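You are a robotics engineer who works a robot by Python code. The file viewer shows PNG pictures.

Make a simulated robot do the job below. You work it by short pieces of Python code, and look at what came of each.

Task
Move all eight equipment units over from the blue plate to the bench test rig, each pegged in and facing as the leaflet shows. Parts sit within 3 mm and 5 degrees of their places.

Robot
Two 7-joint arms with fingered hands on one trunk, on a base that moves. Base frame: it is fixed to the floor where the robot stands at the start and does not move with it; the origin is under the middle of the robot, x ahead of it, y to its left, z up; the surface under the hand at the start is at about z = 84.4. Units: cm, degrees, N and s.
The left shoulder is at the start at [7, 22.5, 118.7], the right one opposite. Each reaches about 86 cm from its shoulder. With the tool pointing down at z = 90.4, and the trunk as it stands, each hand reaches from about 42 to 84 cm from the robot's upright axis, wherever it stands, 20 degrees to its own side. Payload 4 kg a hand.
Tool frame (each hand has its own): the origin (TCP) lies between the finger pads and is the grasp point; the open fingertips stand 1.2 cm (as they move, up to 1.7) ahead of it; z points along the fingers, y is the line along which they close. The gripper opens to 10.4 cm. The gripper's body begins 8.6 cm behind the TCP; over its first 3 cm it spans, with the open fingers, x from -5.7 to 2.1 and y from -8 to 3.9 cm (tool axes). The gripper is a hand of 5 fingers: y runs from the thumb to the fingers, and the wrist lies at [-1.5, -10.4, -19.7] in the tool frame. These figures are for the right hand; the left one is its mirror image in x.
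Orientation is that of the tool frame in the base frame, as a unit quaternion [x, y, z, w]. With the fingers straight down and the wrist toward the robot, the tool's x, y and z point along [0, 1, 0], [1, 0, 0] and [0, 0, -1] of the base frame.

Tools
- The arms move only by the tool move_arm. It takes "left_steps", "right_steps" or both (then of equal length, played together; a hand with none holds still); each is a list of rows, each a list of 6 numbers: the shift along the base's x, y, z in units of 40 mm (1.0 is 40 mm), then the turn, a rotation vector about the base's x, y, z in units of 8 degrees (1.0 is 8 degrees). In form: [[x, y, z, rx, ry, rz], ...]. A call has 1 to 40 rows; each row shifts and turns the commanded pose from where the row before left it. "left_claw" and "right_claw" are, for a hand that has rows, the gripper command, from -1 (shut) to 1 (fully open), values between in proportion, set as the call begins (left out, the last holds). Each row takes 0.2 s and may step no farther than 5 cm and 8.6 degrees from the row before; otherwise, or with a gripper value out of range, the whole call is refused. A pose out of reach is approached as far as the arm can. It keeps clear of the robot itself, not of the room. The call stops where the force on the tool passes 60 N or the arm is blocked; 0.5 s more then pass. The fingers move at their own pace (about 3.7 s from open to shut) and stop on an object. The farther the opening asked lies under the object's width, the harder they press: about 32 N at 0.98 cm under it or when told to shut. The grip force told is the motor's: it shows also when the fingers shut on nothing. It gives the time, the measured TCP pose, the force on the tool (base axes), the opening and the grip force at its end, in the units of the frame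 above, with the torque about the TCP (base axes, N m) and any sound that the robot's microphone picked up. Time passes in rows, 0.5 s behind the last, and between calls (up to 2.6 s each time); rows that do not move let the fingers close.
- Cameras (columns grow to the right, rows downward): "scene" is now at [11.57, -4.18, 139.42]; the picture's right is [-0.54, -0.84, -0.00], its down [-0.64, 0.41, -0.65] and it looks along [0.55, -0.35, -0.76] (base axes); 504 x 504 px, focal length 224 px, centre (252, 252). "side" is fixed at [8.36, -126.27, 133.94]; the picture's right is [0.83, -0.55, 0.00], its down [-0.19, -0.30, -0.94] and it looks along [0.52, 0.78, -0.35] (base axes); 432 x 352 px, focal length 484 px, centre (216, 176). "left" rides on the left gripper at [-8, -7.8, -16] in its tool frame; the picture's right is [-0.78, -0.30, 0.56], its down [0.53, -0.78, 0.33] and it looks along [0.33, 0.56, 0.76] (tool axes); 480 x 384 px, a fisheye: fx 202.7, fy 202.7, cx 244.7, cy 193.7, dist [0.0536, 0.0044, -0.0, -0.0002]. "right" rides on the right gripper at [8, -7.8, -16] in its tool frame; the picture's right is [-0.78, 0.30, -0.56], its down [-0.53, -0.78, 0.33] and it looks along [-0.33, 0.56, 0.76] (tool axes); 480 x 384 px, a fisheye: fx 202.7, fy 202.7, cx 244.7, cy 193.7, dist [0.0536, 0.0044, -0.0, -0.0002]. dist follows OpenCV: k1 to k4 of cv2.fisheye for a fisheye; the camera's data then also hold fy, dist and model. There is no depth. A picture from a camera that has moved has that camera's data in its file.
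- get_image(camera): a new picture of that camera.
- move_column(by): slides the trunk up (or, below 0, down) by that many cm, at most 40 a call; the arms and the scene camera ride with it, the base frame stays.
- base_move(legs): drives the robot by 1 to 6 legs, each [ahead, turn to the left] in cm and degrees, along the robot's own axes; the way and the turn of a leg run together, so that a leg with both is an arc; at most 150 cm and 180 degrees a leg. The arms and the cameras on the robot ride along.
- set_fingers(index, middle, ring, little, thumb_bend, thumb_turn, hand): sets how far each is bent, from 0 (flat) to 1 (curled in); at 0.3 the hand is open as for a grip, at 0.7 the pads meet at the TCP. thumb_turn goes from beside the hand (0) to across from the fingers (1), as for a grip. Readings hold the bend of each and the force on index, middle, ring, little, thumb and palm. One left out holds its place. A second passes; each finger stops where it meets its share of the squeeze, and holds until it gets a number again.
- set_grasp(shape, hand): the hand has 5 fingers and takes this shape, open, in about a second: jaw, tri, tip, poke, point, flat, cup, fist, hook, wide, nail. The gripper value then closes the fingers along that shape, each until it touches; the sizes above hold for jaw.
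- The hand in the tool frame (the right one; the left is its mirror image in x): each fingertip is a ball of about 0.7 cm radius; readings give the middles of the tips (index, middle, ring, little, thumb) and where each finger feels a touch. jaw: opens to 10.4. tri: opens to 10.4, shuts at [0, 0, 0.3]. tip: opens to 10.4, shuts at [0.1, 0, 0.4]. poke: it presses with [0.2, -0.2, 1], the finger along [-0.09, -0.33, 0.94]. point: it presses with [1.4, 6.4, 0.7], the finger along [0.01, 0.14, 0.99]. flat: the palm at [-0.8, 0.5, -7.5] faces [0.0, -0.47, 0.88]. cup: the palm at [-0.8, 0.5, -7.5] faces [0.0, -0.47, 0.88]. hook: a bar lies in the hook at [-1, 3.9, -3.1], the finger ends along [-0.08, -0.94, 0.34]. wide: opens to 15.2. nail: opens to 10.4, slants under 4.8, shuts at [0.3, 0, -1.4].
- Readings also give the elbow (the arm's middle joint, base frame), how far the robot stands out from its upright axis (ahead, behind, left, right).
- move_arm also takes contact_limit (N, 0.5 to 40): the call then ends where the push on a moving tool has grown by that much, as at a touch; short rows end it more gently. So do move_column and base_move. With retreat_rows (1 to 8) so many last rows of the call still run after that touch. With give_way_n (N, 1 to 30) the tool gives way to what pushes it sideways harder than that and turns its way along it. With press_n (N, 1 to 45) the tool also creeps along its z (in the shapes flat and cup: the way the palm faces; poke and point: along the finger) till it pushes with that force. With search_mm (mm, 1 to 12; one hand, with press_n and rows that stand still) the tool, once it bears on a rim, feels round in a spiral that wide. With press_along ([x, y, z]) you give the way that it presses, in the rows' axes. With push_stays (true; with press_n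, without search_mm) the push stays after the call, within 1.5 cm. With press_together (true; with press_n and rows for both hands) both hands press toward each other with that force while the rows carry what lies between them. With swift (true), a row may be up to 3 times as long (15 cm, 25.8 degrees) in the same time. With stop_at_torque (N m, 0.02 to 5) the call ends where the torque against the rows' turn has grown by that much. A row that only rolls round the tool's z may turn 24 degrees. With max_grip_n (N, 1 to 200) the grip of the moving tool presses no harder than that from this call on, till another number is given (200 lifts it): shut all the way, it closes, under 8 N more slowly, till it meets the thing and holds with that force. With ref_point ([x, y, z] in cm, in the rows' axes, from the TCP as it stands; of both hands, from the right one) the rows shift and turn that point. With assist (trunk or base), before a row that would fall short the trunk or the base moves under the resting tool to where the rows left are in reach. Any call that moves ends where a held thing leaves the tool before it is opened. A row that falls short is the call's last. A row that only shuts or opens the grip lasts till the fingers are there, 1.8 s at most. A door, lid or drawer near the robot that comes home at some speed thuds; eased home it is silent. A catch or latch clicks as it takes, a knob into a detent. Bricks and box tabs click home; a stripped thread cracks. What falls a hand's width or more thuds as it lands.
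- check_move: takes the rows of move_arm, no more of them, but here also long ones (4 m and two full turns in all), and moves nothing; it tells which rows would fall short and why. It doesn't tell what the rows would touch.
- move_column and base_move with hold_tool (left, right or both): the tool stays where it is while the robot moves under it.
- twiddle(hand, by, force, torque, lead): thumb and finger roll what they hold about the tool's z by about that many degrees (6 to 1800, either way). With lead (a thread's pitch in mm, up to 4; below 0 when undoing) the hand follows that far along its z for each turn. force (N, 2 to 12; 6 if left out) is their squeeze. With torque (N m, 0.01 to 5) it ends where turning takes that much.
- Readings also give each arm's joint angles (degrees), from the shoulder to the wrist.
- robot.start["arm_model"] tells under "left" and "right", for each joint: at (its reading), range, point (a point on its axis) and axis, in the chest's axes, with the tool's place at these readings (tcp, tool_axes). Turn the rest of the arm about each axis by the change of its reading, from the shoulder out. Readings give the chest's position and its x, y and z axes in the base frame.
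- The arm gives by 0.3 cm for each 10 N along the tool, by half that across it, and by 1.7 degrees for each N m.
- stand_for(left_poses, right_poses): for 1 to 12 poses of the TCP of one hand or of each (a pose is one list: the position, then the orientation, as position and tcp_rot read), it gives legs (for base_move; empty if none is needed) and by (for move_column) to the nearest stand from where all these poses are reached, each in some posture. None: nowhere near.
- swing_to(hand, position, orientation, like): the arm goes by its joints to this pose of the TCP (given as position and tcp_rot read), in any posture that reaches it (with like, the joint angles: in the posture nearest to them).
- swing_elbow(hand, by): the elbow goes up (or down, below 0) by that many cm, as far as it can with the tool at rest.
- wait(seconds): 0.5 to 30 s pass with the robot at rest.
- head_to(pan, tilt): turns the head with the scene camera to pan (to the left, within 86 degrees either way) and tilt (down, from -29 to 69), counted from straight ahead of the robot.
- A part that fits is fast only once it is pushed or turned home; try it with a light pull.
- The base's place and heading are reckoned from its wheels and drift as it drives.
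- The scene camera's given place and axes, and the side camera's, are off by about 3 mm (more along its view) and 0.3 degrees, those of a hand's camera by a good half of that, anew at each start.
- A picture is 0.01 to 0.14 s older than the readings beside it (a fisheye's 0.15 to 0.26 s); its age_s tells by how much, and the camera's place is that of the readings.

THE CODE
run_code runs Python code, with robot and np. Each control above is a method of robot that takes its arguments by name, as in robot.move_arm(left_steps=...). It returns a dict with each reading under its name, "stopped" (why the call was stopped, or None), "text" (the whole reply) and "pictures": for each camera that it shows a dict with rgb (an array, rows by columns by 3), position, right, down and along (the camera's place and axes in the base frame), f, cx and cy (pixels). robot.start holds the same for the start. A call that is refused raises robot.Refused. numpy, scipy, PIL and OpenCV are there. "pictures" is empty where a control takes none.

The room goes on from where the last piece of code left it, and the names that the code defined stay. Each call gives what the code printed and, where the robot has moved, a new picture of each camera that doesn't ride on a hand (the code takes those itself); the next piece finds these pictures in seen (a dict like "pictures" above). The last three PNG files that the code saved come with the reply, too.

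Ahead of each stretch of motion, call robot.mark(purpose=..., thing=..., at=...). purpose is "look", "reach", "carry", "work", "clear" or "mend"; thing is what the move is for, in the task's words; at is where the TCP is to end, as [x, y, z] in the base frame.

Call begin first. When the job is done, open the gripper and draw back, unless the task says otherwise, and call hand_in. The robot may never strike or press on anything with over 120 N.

Request:
begin()

```text
The code runs in /workdir/runs/start0.
clock: 0.0
left_position: [61.12, -0.94, 118.09]
left_tcp_rot: [0.707, 0.707, 0.0, 0.0]
left_wrist_force: [-0.1, 0.3, 1.1]
left_moment: [0.0, 0.02, 0.02]
left_gripper_width: 10.37
left_grip_force: 0.0
left_shape: jaw
left_bend: [0.3, 0.3, 0.3, 0.3, 0.3, 0.97]
left_finger forces: [0.0, 0.1, 0.1, 0.0, 0.1, 0.0]
left_fingertips: [[-0.57, 5.78, 0.3], [1.15, 5.93, 0.46], [2.78, 6.05, 0.03], [4.25, 5.68, -1.92], [-0.07, -5.91, 0.17]]
left_joint angles: [84.2, -0.7, -42.5, 77.4, 32.1, -112.7, 45.8]
left_elbow: [39.88, 20.94, 116.68]
right_position: [41.81, -44.37, 114.53]
right_tcp_rot: [0.707, 0.707, 0.0, 0.001]
right_wrist_force: [0.5, 0.5, 0.6]
right_moment: [0.01, 0.02, 0.0]
right_gripper_width: 10.4
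right_grip_force: 0.1
right_shape: jaw
right_bend: [0.3, 0.3, 0.3, 0.3, 0.3, 0.97]
right_finger forces: [0.0, 0.0, 0.1, 0.0, 0.0, 0.1]
right_fingertips: [[0.6, 5.77, 0.33], [-1.09, 5.88, 0.41], [-2.73, 5.85, 0.04], [-4.31, 5.68, -1.86], [0.04, -5.91, 0.16]]
right_joint angles: [24.1, 72.9, 20.9, 116.2, 78.0, -103.7, 19.7]
right_elbow: [12.47, -54.23, 111.2]
trunk travel left (down, up): [-68.2, 25.8]
robot x, y, heading: [0.08, -0.06, 0.2]
stands out: [68.7, 27.0, 30.8, 61.4]
chest position: [-0.15, 0.01, 118.65]
chest axes: [[1.0, 0.0, -0.0002], [0.0, 1.0, 0.0002], [0.0002, -0.0002, 1.0]]
head pan, tilt: [-32.4, 49.5]
at 0 s; pictures: scene, side
```

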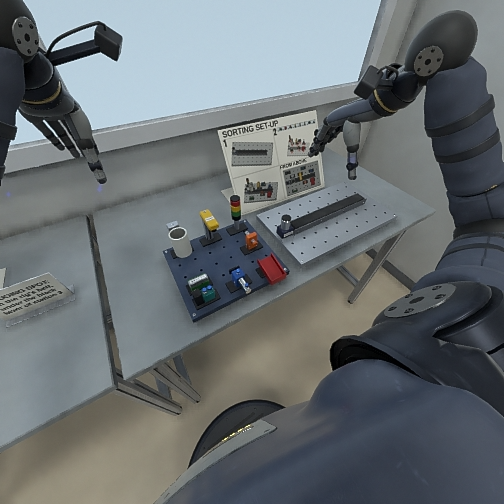

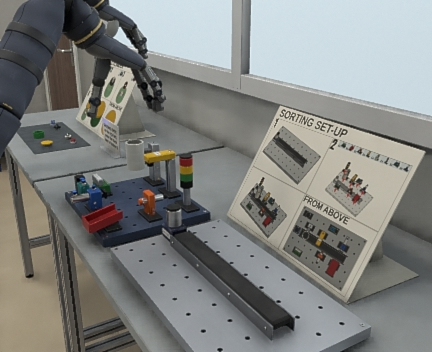

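```python
import numpy as np, cv2, os
from PIL import Image
print(os.getcwd(), os.listdir('.'))
print(robot.start.keys())
P0={}
for c in ['scene','side','left','right']:
    r=robot.get_image(camera=c)
    p=r['pictures'][c]; P0[c]=p
    print(c,{k:v for k,v in p.items() if k!='rgb'})
def save(name,img,scale=1,box=None):
    if box is not None:
        x0,y0,x1,y1=box; img=img[y0:y1,x0:x1]
    img=cv2.resize(np.asarray(img).astype(np.uint8),None,fx=scale,fy=scale,interpolation=cv2.INTER_CUBIC)
    Image.fromarray(img).save(name)
save('a.png',P0['scene']['rgb'],4,(140,90,420,340))
save('b.png',P0['right']['rgb'],2.5)
save('c.png',P0['left']['rgb'],2.5)
print(robot.start['arm_model'])
```

```text
/workdir/runs/start0 ['now.json', '.link', '.new', '.mark', '.shown', 'printed.txt', 'pics']
dict_keys(['stopped', 'text', 'clock', 'left_position', 'left_tcp_rot', 'left_wrist_force', 'left_moment', 'left_gripper_width', 'left_grip_force', 'left_shape', 'left_bend', 'left_finger forces', 'left_fingertips', 'left_joint angles', 'left_elbow', 'right_position', 'right_tcp_rot', 'right_wrist_force', 'right_moment', 'right_gripper_width', 'right_grip_force', 'right_shape', 'right_bend', 'right_finger forces', 'right_fingertips', 'right_joint angles', 'right_elbow', 'trunk travel left (down, up)', 'robot x, y, heading', 'stands out', 'chest position', 'chest axes', 'head pan, tilt', 'pictures', 'arm_model'])
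scene {'position': array([ 11.57,  -4.18, 139.42]), 'right': array([-5.360e-01, -8.442e-01, -1.000e-04]), 'down': array([-0.6419,  0.4076, -0.6495]), 'along': array([ 0.5484, -0.3481, -0.7603]), 'f': 224.4, 'cx': 252.0, 'cy': 252.0, 'age_s': 0.042}
side {'position': array([   8.36, -126.27,  133.94]), 'right': array([ 0.8345, -0.551 ,  0.    ]), 'down': array([-0.1949, -0.2952, -0.9353]), 'along': array([ 0.5154,  0.7805, -0.3538]), 'f': 483.6, 'cx': 216.0, 'cy': 176.0, 'age_s': 0.031}
left {'position': array([ 53.29,  -9.  , 133.95]), 'right': array([-0.2958, -0.7764, -0.5566]), 'down': array([-0.7771,  0.5344, -0.3325]), 'along': array([ 0.5555,  0.3342, -0.7614]), 'f': 202.7, 'cx': 244.7, 'cy': 193.7, 'fy': 202.7, 'dist': array([ 0.0536,  0.0044, -0.    , -0.0002]), 'model': 'fisheye', 'age_s': 0.18}
right {'position': array([ 34.33, -36.28, 130.39]), 'right': array([ 0.2954, -0.7772,  0.5557]), 'down': array([-0.7771, -0.5337, -0.3334]), 'along': array([ 0.5557, -0.3334, -0.7616]), 'f': 202.7, 'cx': 244.7, 'cy': 193.7, 'fy': 202.7, 'dist': array([ 0.0536,  0.0044, -0.    , -0.0002]), 'model': 'fisheye', 'age_s': 0.239}
{'left': {'at': [84.24, -0.65, -42.5, 77.4, 32.1, -112.69, 45.85], 'range': [[-66.0, 170.0], [-23.0, 147.0], [-147.0, 147.0], [2.0, 144.0], [-164.0, 164.0], [-115.0, 115.0], [-172.0, 172.0]], 'point': [[6.98, 15.52, 0.0], [6.98, 22.52, 0.0], [16.83, 22.41, -0.99], [39.94, 20.8, -1.83], [44.65, 14.51, 4.54], [50.59, 0.56, 19.19], [53.9, 0.56, 14.8]], 'axis': [[0.0, -1.0, 0.0002], [0.1002, 0.0002, 0.995], [-0.9949, 0.0114, 0.1002], [-0.0761, -0.7373, -0.6713], [-0.2817, 0.6617, -0.6949], [-0.5727, -0.697, -0.4316], [-0.6017, -0.0003, 0.7988]], 'slides': [False, False, False, False, False, False, False], 'tcp': [61.03, -0.94, -0.54], 'tool_axes': [[-0.0006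, 1.0, -0.0002], [1.0, 0.0006, -0.0002], [-0.0002, -0.0002, -1.0]]}, 'right': {'at': [24.09, 72.91, 20.92, 116.15, 77.97, -103.73, 19.68], 'range': [[-66.0, 170.0], [-23.0, 147.0], [-147.0, 147.0], [2.0, 144.0], [-164.0, 164.0], [-115.0, 115.0], [-172.0, 172.0]], 'point': [[6.98, -15.48, 0.01], [6.98, -22.48, 0.01], [8.17, -31.94, -2.64], [12.37, -54.23, -7.45], [19.04, -52.79, 0.02], [31.42, -45.89, 15.62], [34.73, -45.89, 11.23]], 'axis': [[0.0, -1.0, 0.0002], [-0.9129, -0.0001, -0.4083], [0.12, -0.9559, -0.2681], [-0.6904, -0.2744, 0.6694], [0.5875, 0.3273, 0.7401], [0.269, -0.9415, 0.2028], [0.602, 0.0, -0.7985]], 'slides': [False, False, False, False, False, False, False], 'tcp': [41.87, -44.39, -4.1], 'tool_axes': [[-0.0001, 1.0, 0.0], [1.0, 0.0001, 0.0002], [0.0002, 0.0, -1.0]]}}
at 0 s; pictures: a.png, b.png, c.png
```

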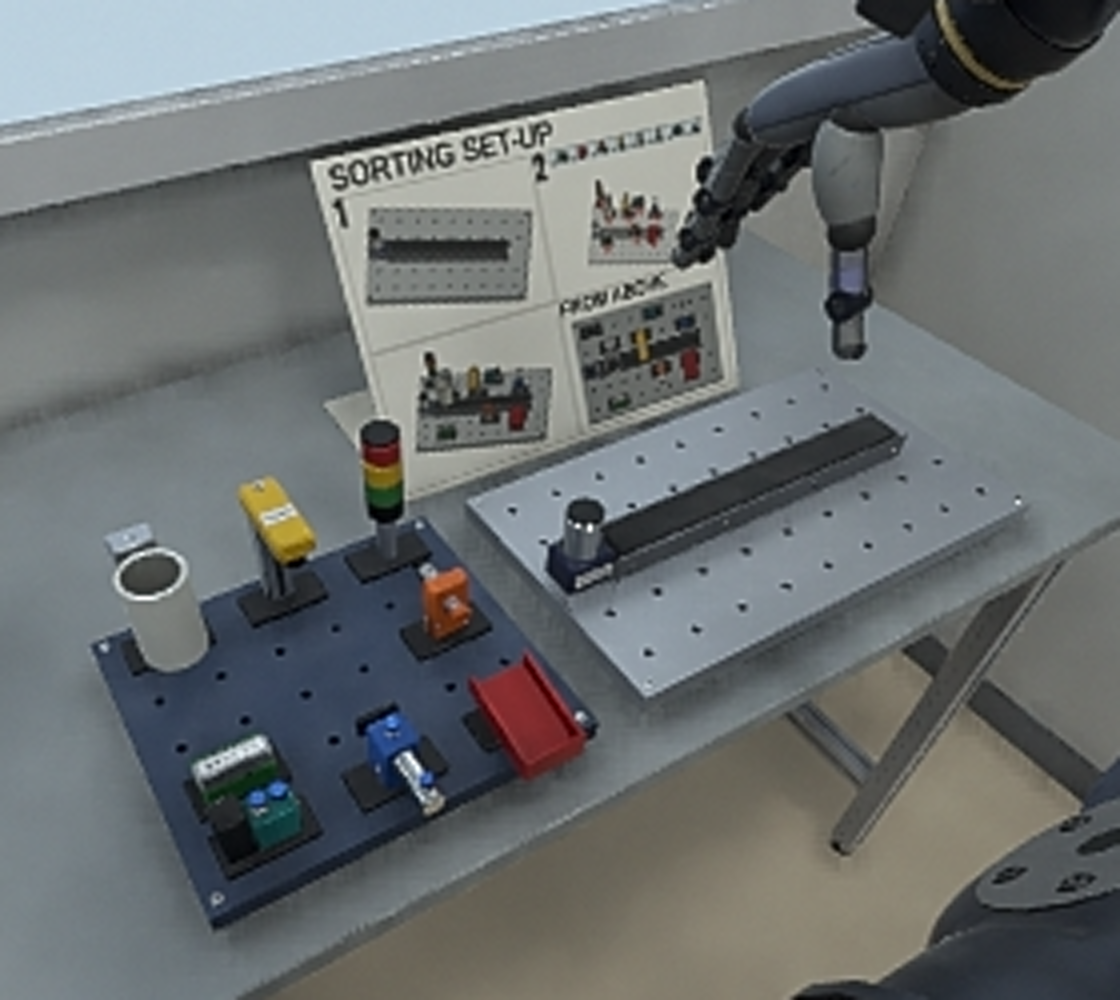

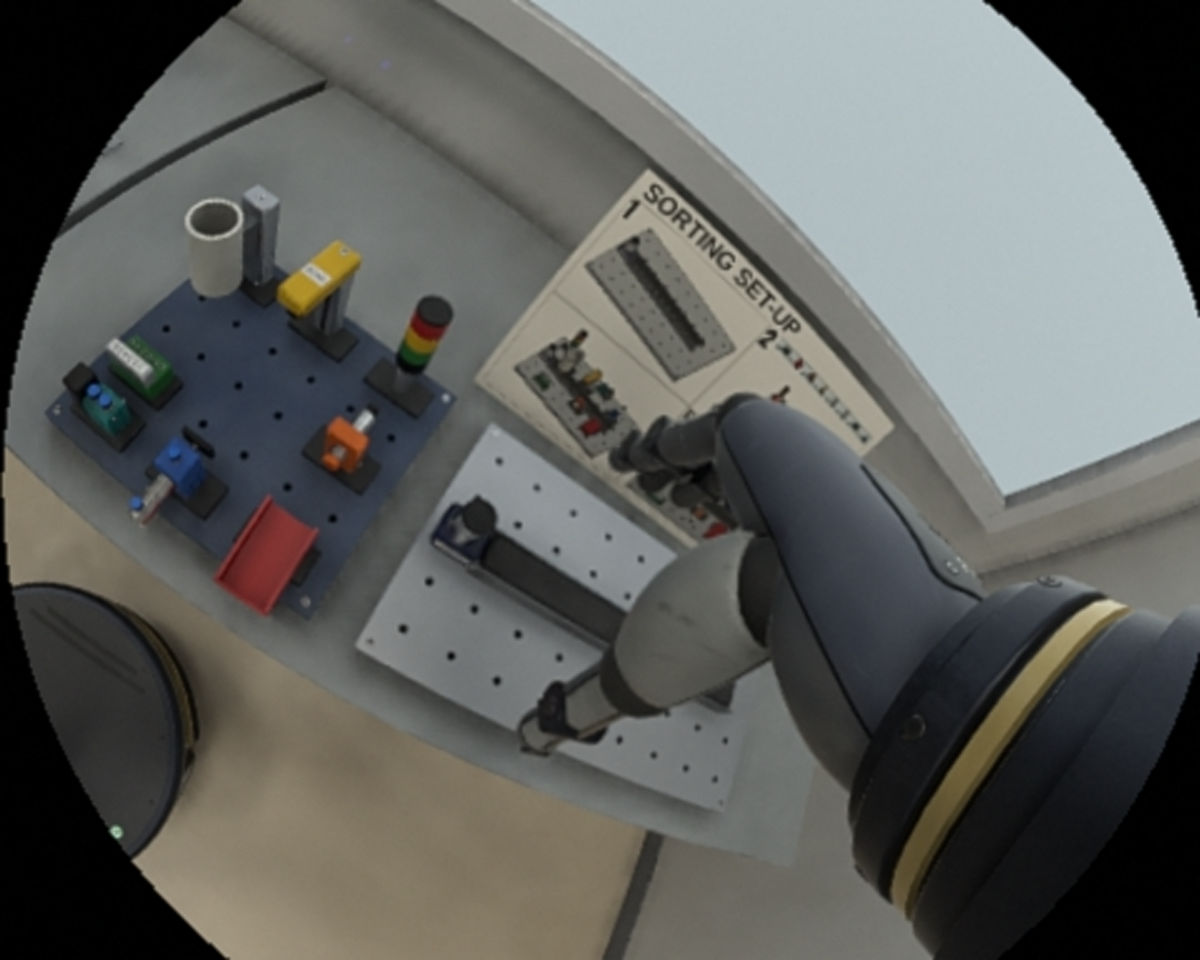

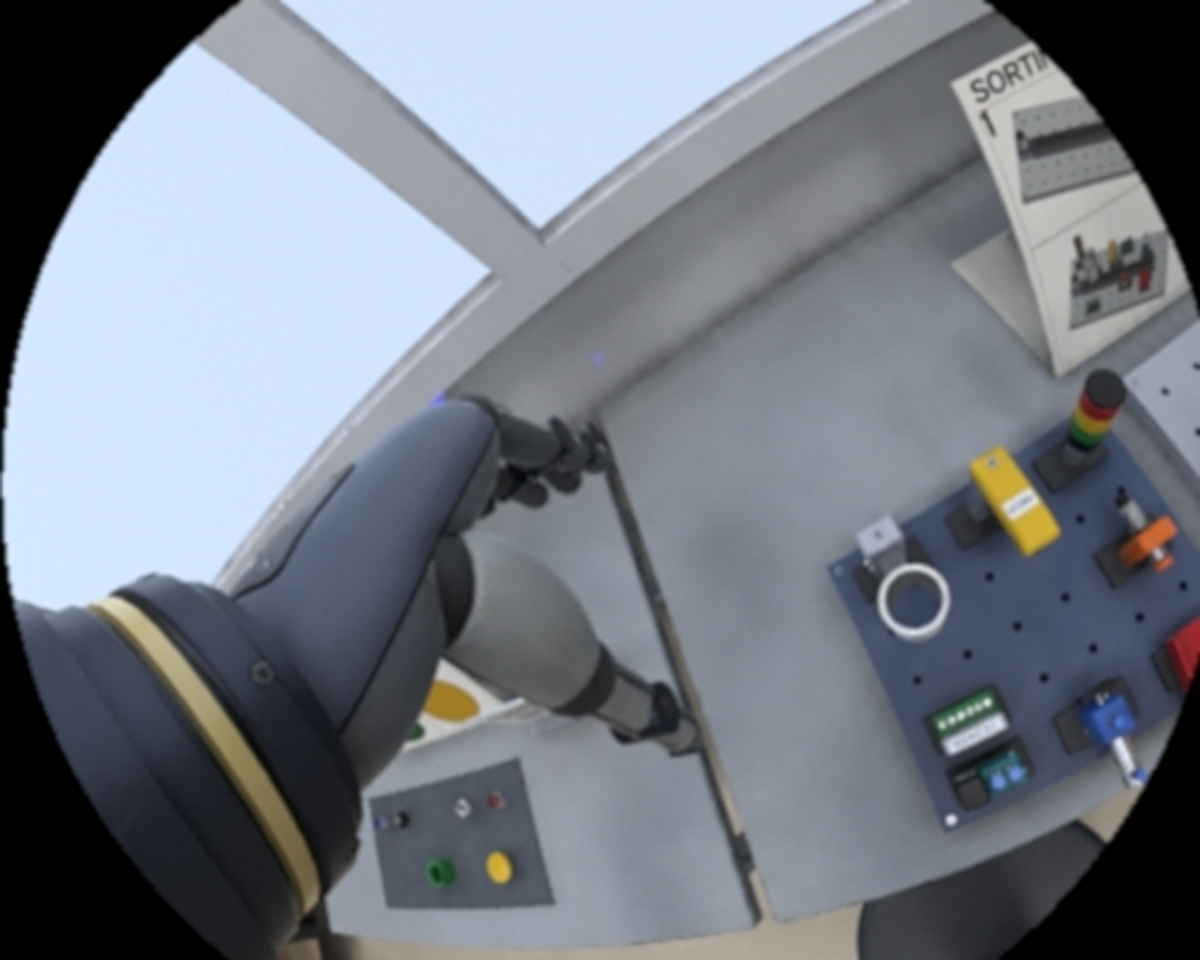

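```python
import time
def grab(c,n=1):
    ims=[]
    for i in range(n):
        p=robot.get_image(camera=c)['pictures'][c]
        ims.append(p['rgb'].astype(np.float32))
    p=dict(p); p['rgb']=np.clip(np.mean(ims,0),0,255); 
    if n>1: p['std']=float(np.std(ims,0).mean())
    return p
t=time.time()
A0={c:grab(c,8) for c in ['scene','side','left','right']}
print(time.time()-t, {c:A0[c]['std'] for c in A0})
def save(name,img,scale=1,box=None,grid=False):
    img=np.asarray(img,dtype=np.float32)
    x0=y0=0
    if box is not None:
        x0,y0,x1,y1=box; img=img[y0:y1,x0:x1]
    h,w=img.shape[:2]
    img=np.clip(cv2.resize(img,None,fx=scale,fy=scale,interpolation=cv2.INTER_CUBIC),0,255).astype(np.uint8)
    if grid:
        for x in range((x0+grid-1)//grid*grid,x0+w,grid):
            X=int((x-x0+0.5)*scale); cv2.line(img,(X,0),(X,8),(255,0,0),1); cv2.putText(img,str(x),(X-12,20),0,0.4,(255,0,0),1)
        for y in range((y0+grid-1)//grid*grid,y0+h,grid):
            Y=int((y-y0+0.5)*scale); cv2.line(img,(0,Y),(8,Y),(255,0,0),1); cv2.putText(img,str(y),(10,Y+4),0,0.4,(255,0,0),1)
    Image.fromarray(img).save(name)
save('a.png',A0['side']['rgb'],6,(220,95,432,310),10)
save('b.png',A0['side']['rgb'],7,(55,130,225,260),10)
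save('c.png',A0['scene']['rgb'],10,(210,105,335,220),10)
```

```text
37.32410192489624 {'scene': 0.6905205845832825, 'side': 0.7090238332748413, 'left': 6.014652729034424, 'right': 4.8846588134765625}
at 0 s; pictures: a.png, b.png, c.png
```

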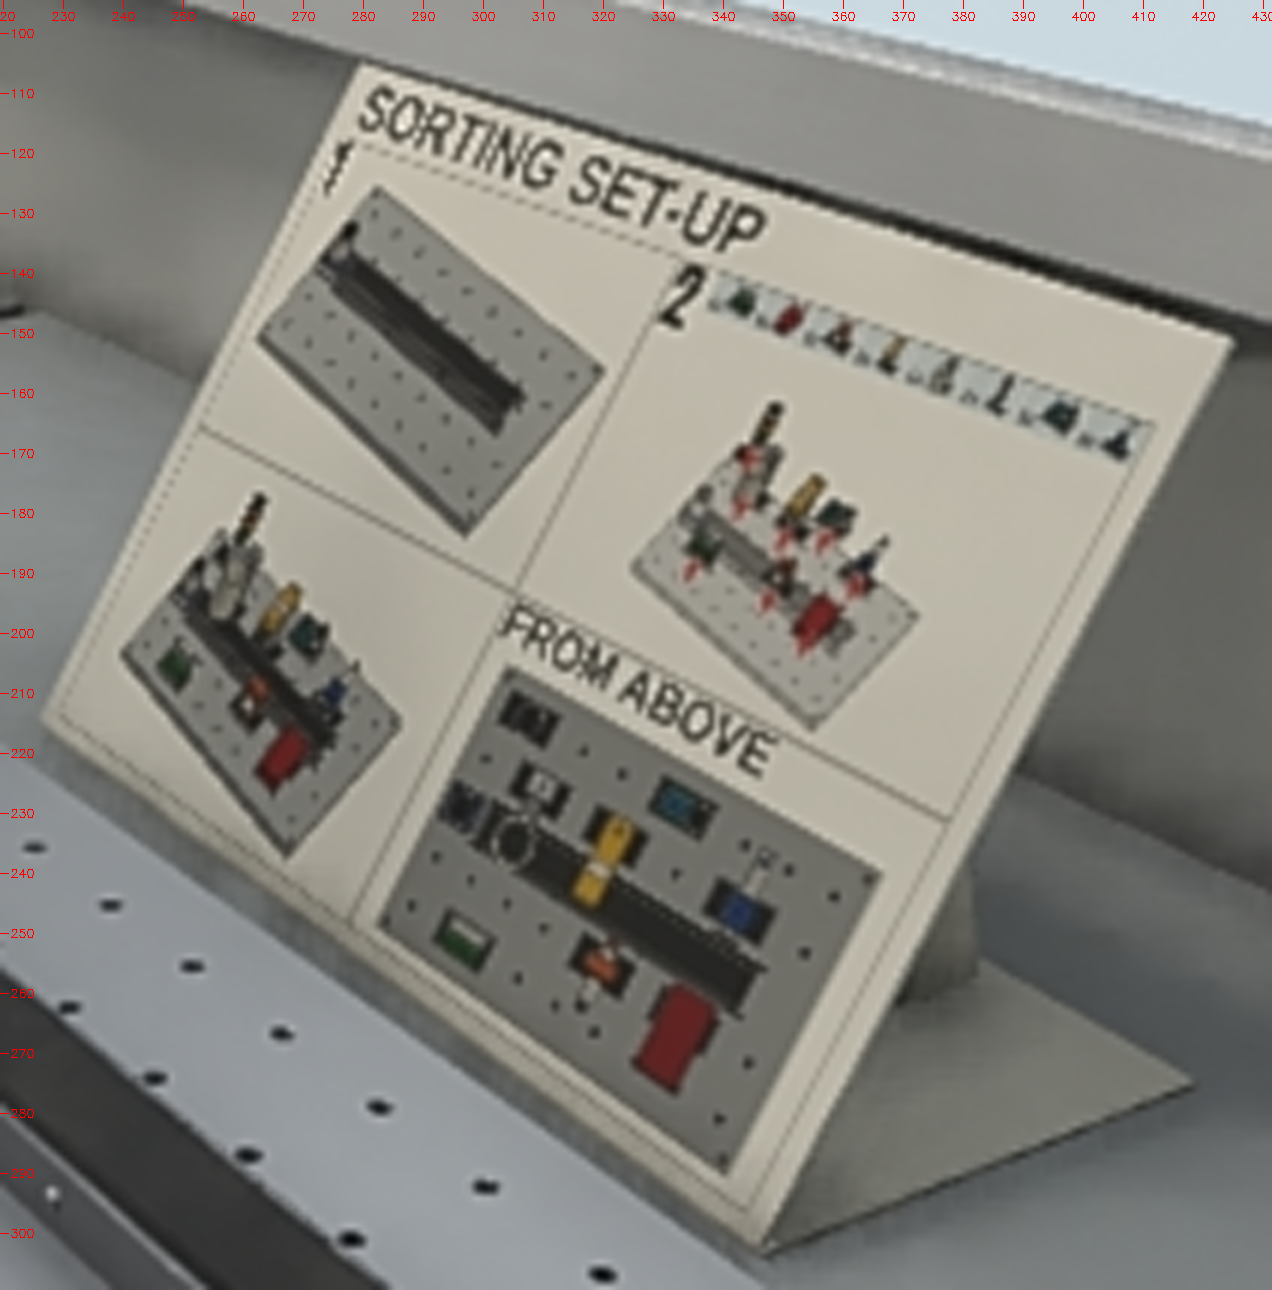

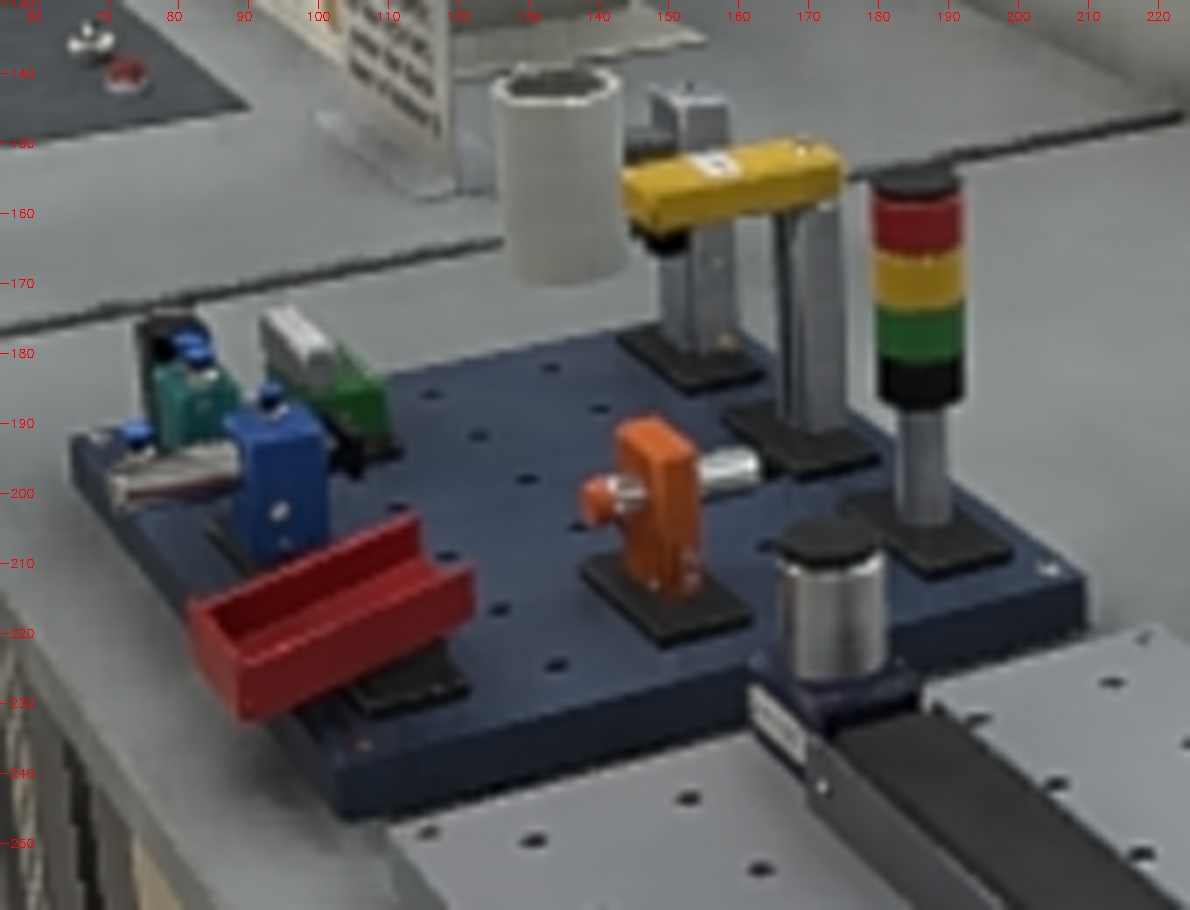

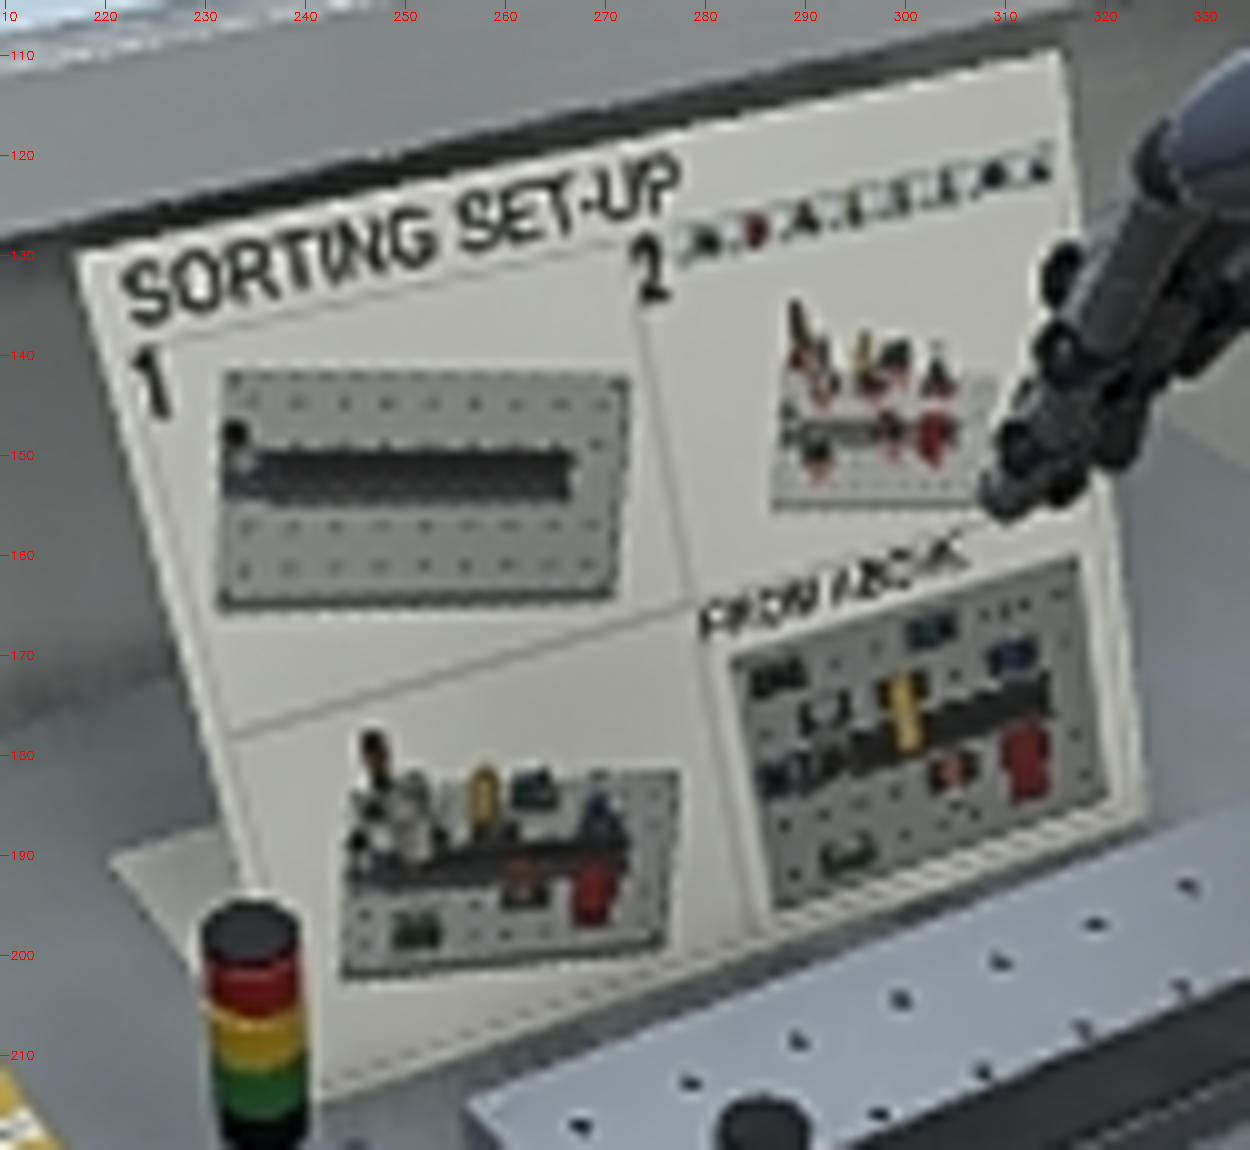

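```python
from scipy.spatial.transform import Rotation as Rot
from scipy.optimize import least_squares
def camR(p): 
    M=np.array([p['right'],p['down'],p['along']],float)
    U,S,V=np.linalg.svd(M); return U@V
def proj(p,X):
    X=np.asarray(X,float); c=(X-p['position'])@camR(p).T
    if p.get('model')=='fisheye':
        r=np.hypot(c[...,0],c[...,1])+1e-12; th=np.arctan2(r,c[...,2]); k=p['dist']
        td=th*(1+k[0]*th**2+k[1]*th**4+k[2]*th**6+k[3]*th**8)
        return np.stack([p['cx']+p['f']*td*c[...,0]/r,p['cy']+p['f']*td*c[...,1]/r],-1)
    return np.stack([p['cx']+p['f']*c[...,0]/c[...,2],p['cy']+p['f']*c[...,1]/c[...,2]],-1)
def ray(p,uv):
    uv=np.asarray(uv,float); x=(uv[...,0]-p['cx'])/p['f']; y=(uv[...,1]-p['cy'])/p['f']
    if p.get('model')=='fisheye':
        td=np.hypot(x,y)+1e-12; th=td.copy(); k=p['dist']
        for i in range(20): th=td/(1+k[0]*th**2+k[1]*th**4+k[2]*th**6+k[3]*th**8)
        d=np.stack([np.sin(th)*x/td,np.sin(th)*y/td,np.cos(th)],-1)
    else:
        d=np.stack([x,y,np.ones_like(x)],-1); d/=np.linalg.norm(d,axis=-1,keepdims=True)
    return d@camR(p)
def onz(p,uv,z):
    d=ray(p,uv); t=(z-p['position'][2])/d[...,2]; return p['position']+d*t[...,None]
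def tri(obs):
    A=np.zeros((3,3));b=np.zeros(3)
    for p,uv in obs:
        d=ray(p,uv); M=np.eye(3)-np.outer(d,d); A+=M; b+=M@p['position']
    X=np.linalg.solve(A,b); return X,[np.round(proj(p,X)-uv,1) for p,uv in obs]
def sample(p,X):
    uv=proj(p,X).astype(np.float32); return cv2.remap(np.asarray(p['rgb'],np.float32),uv[...,0],uv[...,1],cv2.INTER_CUBIC)
np.set_printoptions(precision=3,suppress=True,linewidth=160)
s=lambda x,y:(220+x/6-0.5,95+y/6-0.5)
src=np.float32([s(507,665),s(882,872),s(726,1176),s(377,924)])
H=cv2.getPerspectiveTransform(src,np.float32([[100,100],[1100,100],[1100,720],[100,720]]))
im=cv2.warpPerspective(A0['side']['rgb'],H,(1200,820),flags=cv2.INTER_CUBIC)
save('a.png',np.clip(im*1.7,0,255))
src=np.float32([s(360,62),s(1235,340),s(765,1245),s(42,718)])
H=cv2.getPerspectiveTransform(src,np.float32([[0,0],[1400,0],[1400,1100],[0,1100]]))
im=cv2.warpPerspective(A0['side']['rgb'],H,(1400,1100),flags=cv2.INTER_CUBIC)
save('b.png',np.clip(im*1.3,0,255))
def top(p,z,xr,yr,s=15):
    xs=np.arange(xr[1],xr[0],-1/s); ys=np.arange(yr[1],yr[0],-1/s)
    Y,X=np.meshgrid(ys,xs); im=np.clip(sample(p,np.stack([X,Y,np.full_like(X,z)],-1)),0,255).astype(np.uint8)
    st=5 if s<40 else 1
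    for x in range(int(np.ceil(xr[0]/st))*st,int(xr[1])+1,st):
        v=int(round((xr[1]-x)*s)); cv2.line(im,(0,v),(8,v),(255,0,0),1); cv2.putText(im,str(x),(10,v+4),0,0.4,(255,0,0),1)
    for y in range(int(np.ceil(yr[0]/st))*st,int(yr[1])+1,st):
        u=int(round((yr[1]-y)*s)); cv2.line(im,(u,0),(u,8),(255,0,0),1); cv2.putText(im,str(y),(u-12,20),0,0.4,(255,0,0),1)
    return im
print(tri([(A0['scene'],(267.7,217.2)),(A0['right'],(499/2.5-.5,461/2.5-.5)),(A0['left'],(1165/2.5-.5,391/2.5-.5)),(A0['side'],(55+1112/7-.5,130+682/7-.5))]))
save('c.png',top(A0['scene'],86.5,(25,75),(-85,5),15))
```

```text
(array([ 62.197, -43.425,  84.397]), [array([0.5, 0.4]), array([1.1, 0.3]), array([-1.3,  0.2]), array([-0.5, -0.8])])
at 0 s; pictures: a.png, b.png, c.png
```

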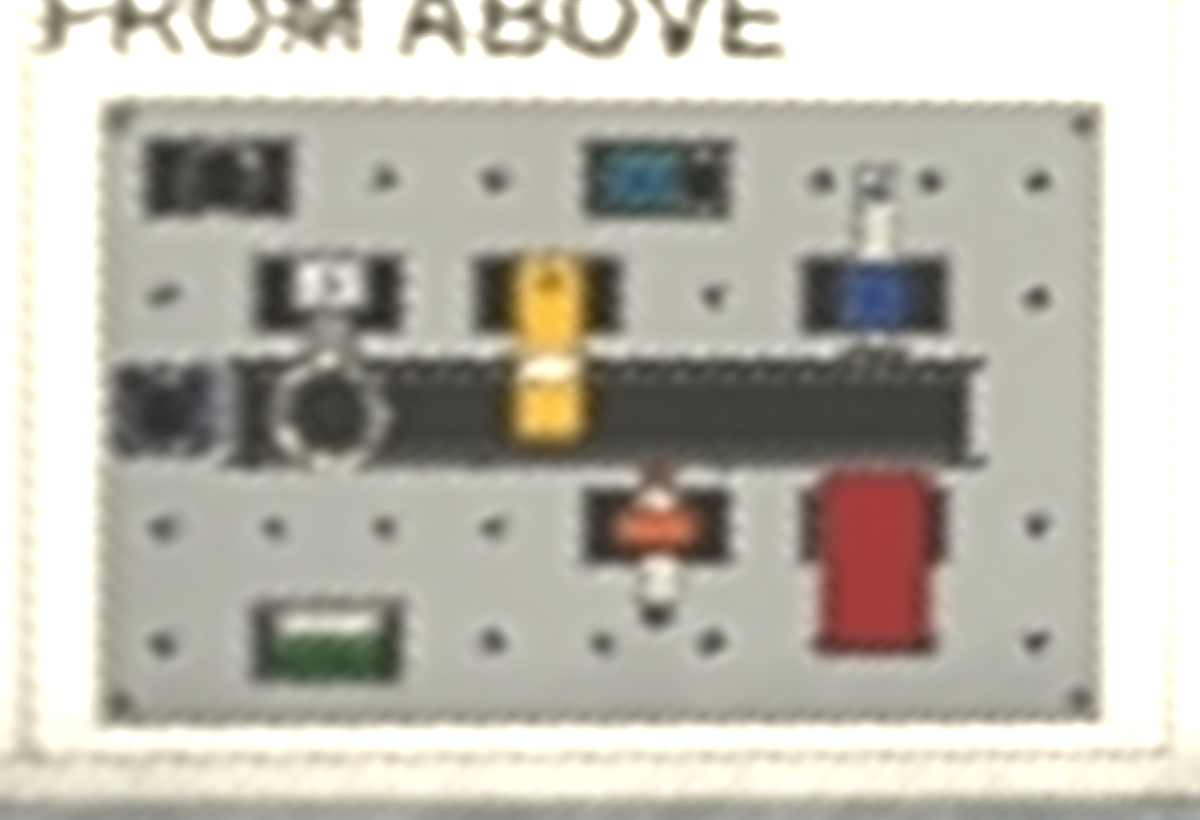

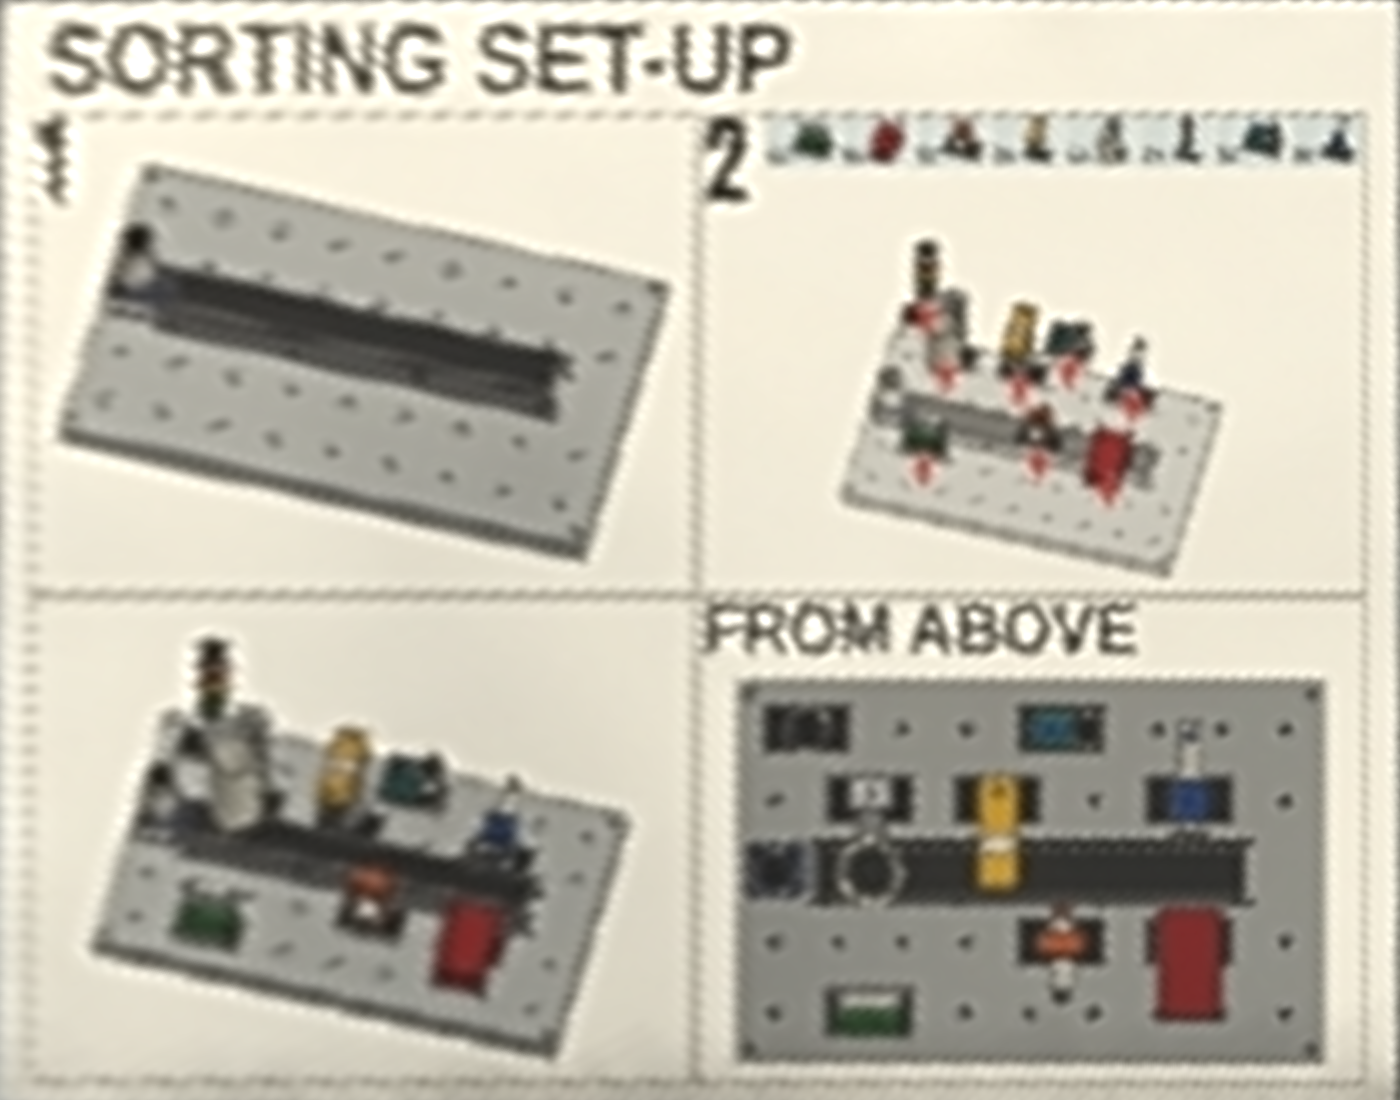

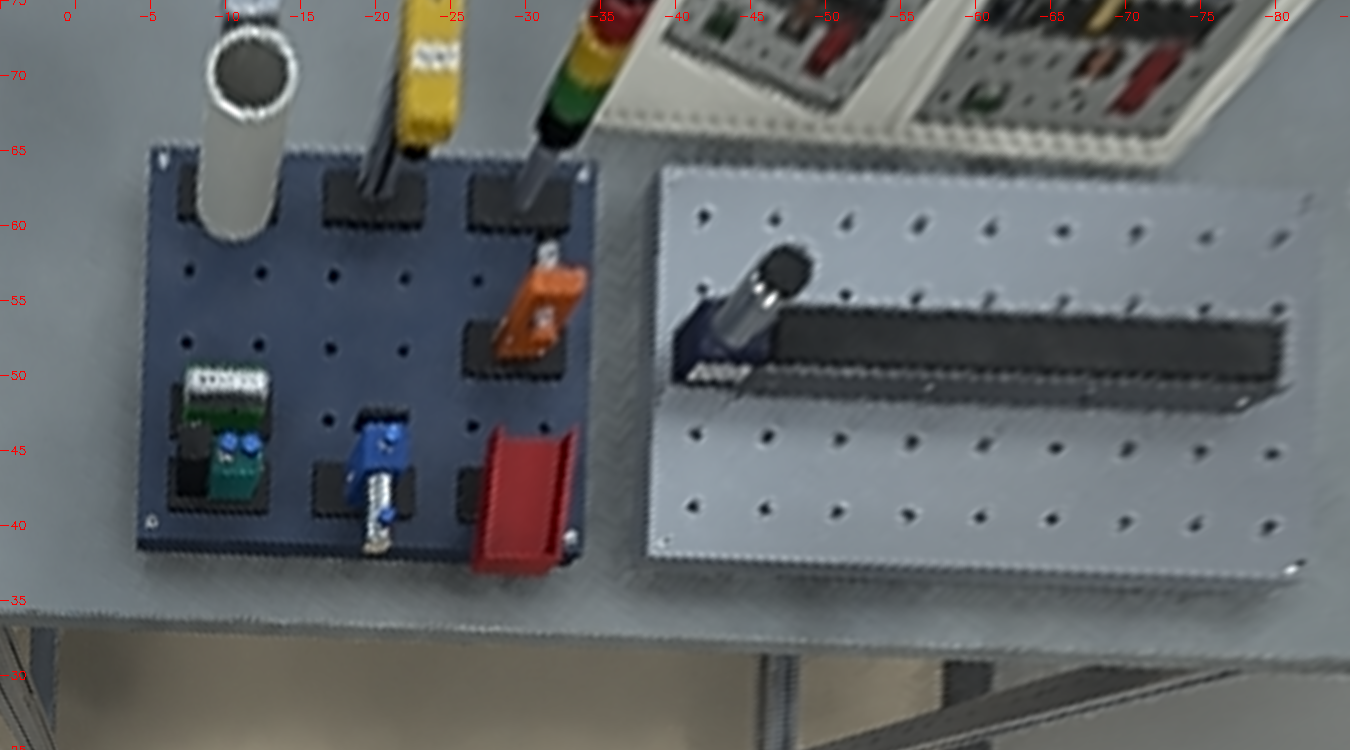

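```python
from scipy import ndimage as ndi
# grid: origin = hole row0 (far), col0 (left)
G={'rig':np.array([62.2,-43.4,84.4,np.radians(-2.2)]),'blue':np.array([63.8,-7.9,84.4,np.radians(-2.2)])}
PITCH=5.0
def hole(g,r,c,dz=0,pitch=None):
    pitch=pitch or PITCH
    a=g[3]; ex=np.array([np.cos(a),np.sin(a),0]); ey=np.array([-np.sin(a),np.cos(a),0])
    return g[:3]-ex*pitch*r-ey*pitch*c+np.array([0,0,dz])
HOLES={'rig':[(r,c) for r in (0,1,3,4) for c in range(9)],'blue':[(r,c) for r in range(5) for c in range(6)]}
def detect(p,X,rad=1.2,minc=0.25):
    # look for a dark round spot in a rectified patch
    n=41; t=np.linspace(-2,2,n); dx,dy=np.meshgrid(t,t,indexing='ij')
    P=X+np.stack([dx,dy,0*dx],-1); uv=proj(p,P); h,w=p['rgb'].shape[:2]
    if uv[10:31,10:31].min()<1 or uv[10:31,10:31,0].max()>w-2 or uv[10:31,10:31,1].max()>h-2: return None
    g=sample(p,P).mean(-1)
    d=ndi.gaussian_filter(g,6)-ndi.gaussian_filter(g,2.2); d[np.hypot(dx,dy)>rad]=-99
    i,j=np.unravel_index(d.argmax(),d.shape); c=np.array([t[i],t[j]])
    for it in range(4):
        rr=np.hypot(dx-c[0],dy-c[1]); ring=(rr>0.8)&(rr<1.05); bg=np.median(g[ring])
        wgt=np.clip(bg-g-0.08*bg,0,None)*(rr<0.8)
        if wgt.sum()<=0: return None
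        c=np.array([(wgt*dx).sum(),(wgt*dy).sum()])/wgt.sum()
    con=(bg-g[rr<0.25].mean())/bg
    if con<minc or g[ring].std()/bg>0.17*con+0.01 or bg<25: return None
    return proj(p,X+np.array([c[0],c[1],0]))
def find_holes(p,rad=1.2,skip=()):
    o=[]
    for k in G:
        for r,c in HOLES[k]:
            if (k,r,c) in skip: continue
            uv=detect(p,hole(G[k],r,c),rad)
            if uv is not None: o.append((k,r,c,uv))
    return o
def draw(p,pts=(),lines=(),scale=3,box=None,gain=1.0,gamma=1.0):
    img=np.asarray(p['rgb'],np.float32); x0=y0=0
    if box is not None:
        x0,y0,x1,y1=box; img=img[y0:y1,x0:x1]
    img=np.clip(cv2.resize(img,None,fx=scale,fy=scale,interpolation=cv2.INTER_CUBIC)*gain,0,255)
    img=(255*(img/255)**gamma).astype(np.uint8).copy()
    f=lambda uv:(int(round(((uv[0]-x0+.5)*scale-.5)*16)),int(round(((uv[1]-y0+.5)*scale-.5)*16)))
    for uv,col in pts: cv2.circle(img,f(uv),2*16,col,-1,cv2.LINE_AA,4)
    for a,b,col in lines:
        q=proj(p,np.linspace(a,b,4))
        for i in range(3): cv2.line(img,f(q[i]),f(q[i+1]),col,1,cv2.LINE_AA,4)
    return img
for c in ['scene','side']:
    A0[c]['cx']=P0[c]['cx']-.5; A0[c]['cy']=P0[c]['cy']-.5
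SRC={'mag':(0,0),'yel':(0,2),'tower':(0,4),'org':(2,4),'grn':(3,0),'valve':(4,0),'push':(4,2),'red':(4,4)}
DST={'tower':(0,0,0),'valve':(0,4,180),'mag':(1,1,0),'yel':(1,3,0),'push':(1,6,180),'org':(3,4,180),'red':(3,6,0),'grn':(4,1,180)}
occ={('blue',r,c+i) for r,c in SRC.values() for i in (0,1)}
OBS={c:find_holes(A0[c],1.2,occ) for c in A0}
print({c:len(OBS[c]) for c in OBS})
for c in OBS:
    print(c,[(k[0],r,cc,np.round((onz(A0[c],uv,84.4)-hole(G[k],r,cc))[:2],1).tolist()) for k,r,cc,uv in OBS[c]])
```

```text
{'scene': 39, 'side': 33, 'left': 11, 'right': 35}
scene [('r', 0, 0, [-0.0, 0.0]), ('r', 0, 1, [-0.0, 0.1]), ('r', 0, 2, [-0.1, 0.1]), ('r', 0, 3, [-0.0, 0.1]), ('r', 0, 4, [-0.1, 0.2]), ('r', 0, 5, [-0.1, 0.1]), ('r', 0, 6, [-0.0, 0.1]), ('r', 0, 7, [-0.2, 0.3]), ('r', 0, 8, [-0.0, 0.1]), ('r', 3, 0, [0.0, -0.0]), ('r', 3, 1, [0.0, 0.0]), ('r', 3, 2, [0.0, 0.0]), ('r', 3, 3, [0.0, 0.0]), ('r', 3, 4, [0.0, 0.0]), ('r', 3, 5, [-0.0, 0.1]), ('r', 3, 6, [0.1, 0.1]), ('r', 3, 7, [0.1, 0.1]), ('r', 3, 8, [0.1, 0.1]), ('r', 4, 0, [-0.0, -0.0]), ('r', 4, 1, [-0.0, 0.0]), ('r', 4, 2, [-0.1, 0.0]), ('r', 4, 3, [-0.1, 0.1]), ('r', 4, 4, [-0.0, 0.1]), ('r', 4, 5, [0.0, 0.1]), ('r', 4, 6, [-0.0, 0.1]), ('r', 4, 7, [-0.0, 0.2]), ('r', 4, 8, [0.0, 0.1]), ('b', 1, 0, [-0.3, -0.1]), ('b', 1, 1, [-0.3, -0.1]), ('b', 1, 2, [-0.3, -0.1]), ('b', 1, 3, [-0.3, -0.0]), ('b', 1, 4, [-0.3, -0.1]), ('b', 2, 0, [-0.3, -0.1]), ('b', 2, 1, [-0.3, -0.1]), ('b', 2, 2, [-0.3, -0.1]), ('b', 2, 3, [-0.3, -0.1]), ('b', 3, 2, [-0.3, -0.1]), ('b', 3, 4, [-0.3, -0.1]), ('b', 3, 5, [-0.3, -0.1])]
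side [('r', 0, 0, [-0.2, -0.8]), ('r', 0, 1, [-0.2, -0.7]), ('r', 0, 2, [-0.2, -0.7]), ('r', 0, 3, [-0.2, -0.6]), ('r', 0, 4, [-0.2, -0.6]), ('r', 0, 5, [-0.2, -0.6]), ('r', 0, 6, [-0.2, -0.6]), ('r', 0, 7, [-0.1, -0.5]), ('r', 0, 8, [-0.1, -0.5]), ('r', 1, 8, [-0.1, -0.5]), ('r', 3, 0, [-0.1, -0.8]), ('r', 3, 1, [-0.0, -0.7]), ('r', 3, 2, [-0.1, -0.7]), ('r', 3, 3, [-0.0, -0.7]), ('r', 3, 4, [-0.1, -0.7]), ('r', 3, 5, [-0.1, -0.6]), ('r', 3, 6, [-0.1, -0.6]), ('r', 3, 7, [-0.1, -0.5]), ('r', 4, 0, [-0.0, -0.8]), ('r', 4, 1, [-0.0, -0.8]), ('r', 4, 2, [-0.0, -0.7]), ('r', 4, 3, [-0.0, -0.7]), ('r', 4, 4, [-0.0, -0.7]), ('r', 4, 5, [-0.0, -0.6]), ('r', 4, 6, [-0.0, -0.6]), ('b', 1, 0, [-0.3, -1.0]), ('b', 1, 1, [-0.4, -1.0]), ('b', 2, 0, [-0.4, -1.2]), ('b', 2, 1, [-0.4, -1.2]), ('b', 2, 2, [-0.4, -1.0]), ('b', 3, 2, [-0.4, -1.0]), ('b', 3, 3, [-0.3, -0.9]), ('b', 3, 5, [-0.3, -0.9])]
left [('r', 0, 0, [-0.2, -0.3]), ('b', 1, 2, [-0.5, -0.3]), ('b', 1, 4, [-0.5, -0.4]), ('b', 2, 0, [-0.6, -0.4]), ('b', 2, 1, [-0.6, -0.3]), ('b', 2, 2, [-0.5, -0.4]), ('b', 2, 3, [-0.5, -0.4]), ('b', 3, 2, [-0.6, -0.4]), ('b', 3, 3, [-0.6, -0.4]), ('b', 3, 4, [-0.5, -0.4]), ('b', 3, 5, [-0.5, -0.4])]
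right [('r', 0, 0, [-0.1, 0.2]), ('r', 0, 1, [-0.1, 0.2]), ('r', 0, 2, [-0.1, 0.2]), ('r', 0, 3, [-0.1, 0.2]), ('r', 0, 4, [-0.1, 0.3]), ('r', 1, 1, [-0.2, 0.2]), ('r', 1, 2, [-0.1, 0.2]), ('r', 1, 3, [-0.1, 0.2]), ('r', 1, 4, [-0.1, 0.3]), ('r', 3, 0, [-0.1, 0.2]), ('r', 3, 1, [-0.1, 0.2]), ('r', 3, 2, [-0.1, 0.2]), ('r', 3, 3, [-0.1, 0.2]), ('r', 3, 7, [-0.0, 0.2]), ('r', 3, 8, [-0.0, 0.2]), ('r', 4, 0, [-0.1, 0.1]), ('r', 4, 1, [-0.1, 0.1]), ('r', 4, 2, [-0.1, 0.2]), ('r', 4, 5, [-0.1, 0.2]), ('r', 4, 6, [-0.1, 0.2]), ('r', 4, 7, [-0.1, 0.2]), ('r', 4, 8, [-0.0, 0.2]), ('b', 1, 1, [-0.4, 0.0]), ('b', 1, 2, [-0.4, 0.1]), ('b', 1, 3, [-0.4, 0.1]), ('b', 1, 4, [-0.4, 0.1]), ('b', 1, 5, [-0.4, 0.2]), ('b', 2, 0, [-0.4, -0.0]), ('b', 2, 1, [-0.4, -0.0]), ('b', 2, 2, [-0.4, 0.0]), ('b', 2, 3, [-0.4, 0.1]), ('b', 3, 2, [-0.4, 0.0]), ('b', 3, 3, [-0.4, 0.0]), ('b', 3, 4, [-0.4, 0.1]), ('b', 3, 5, [-0.4, 0.1])]
at 0 s; pictures: none, as the robot has not moved
```

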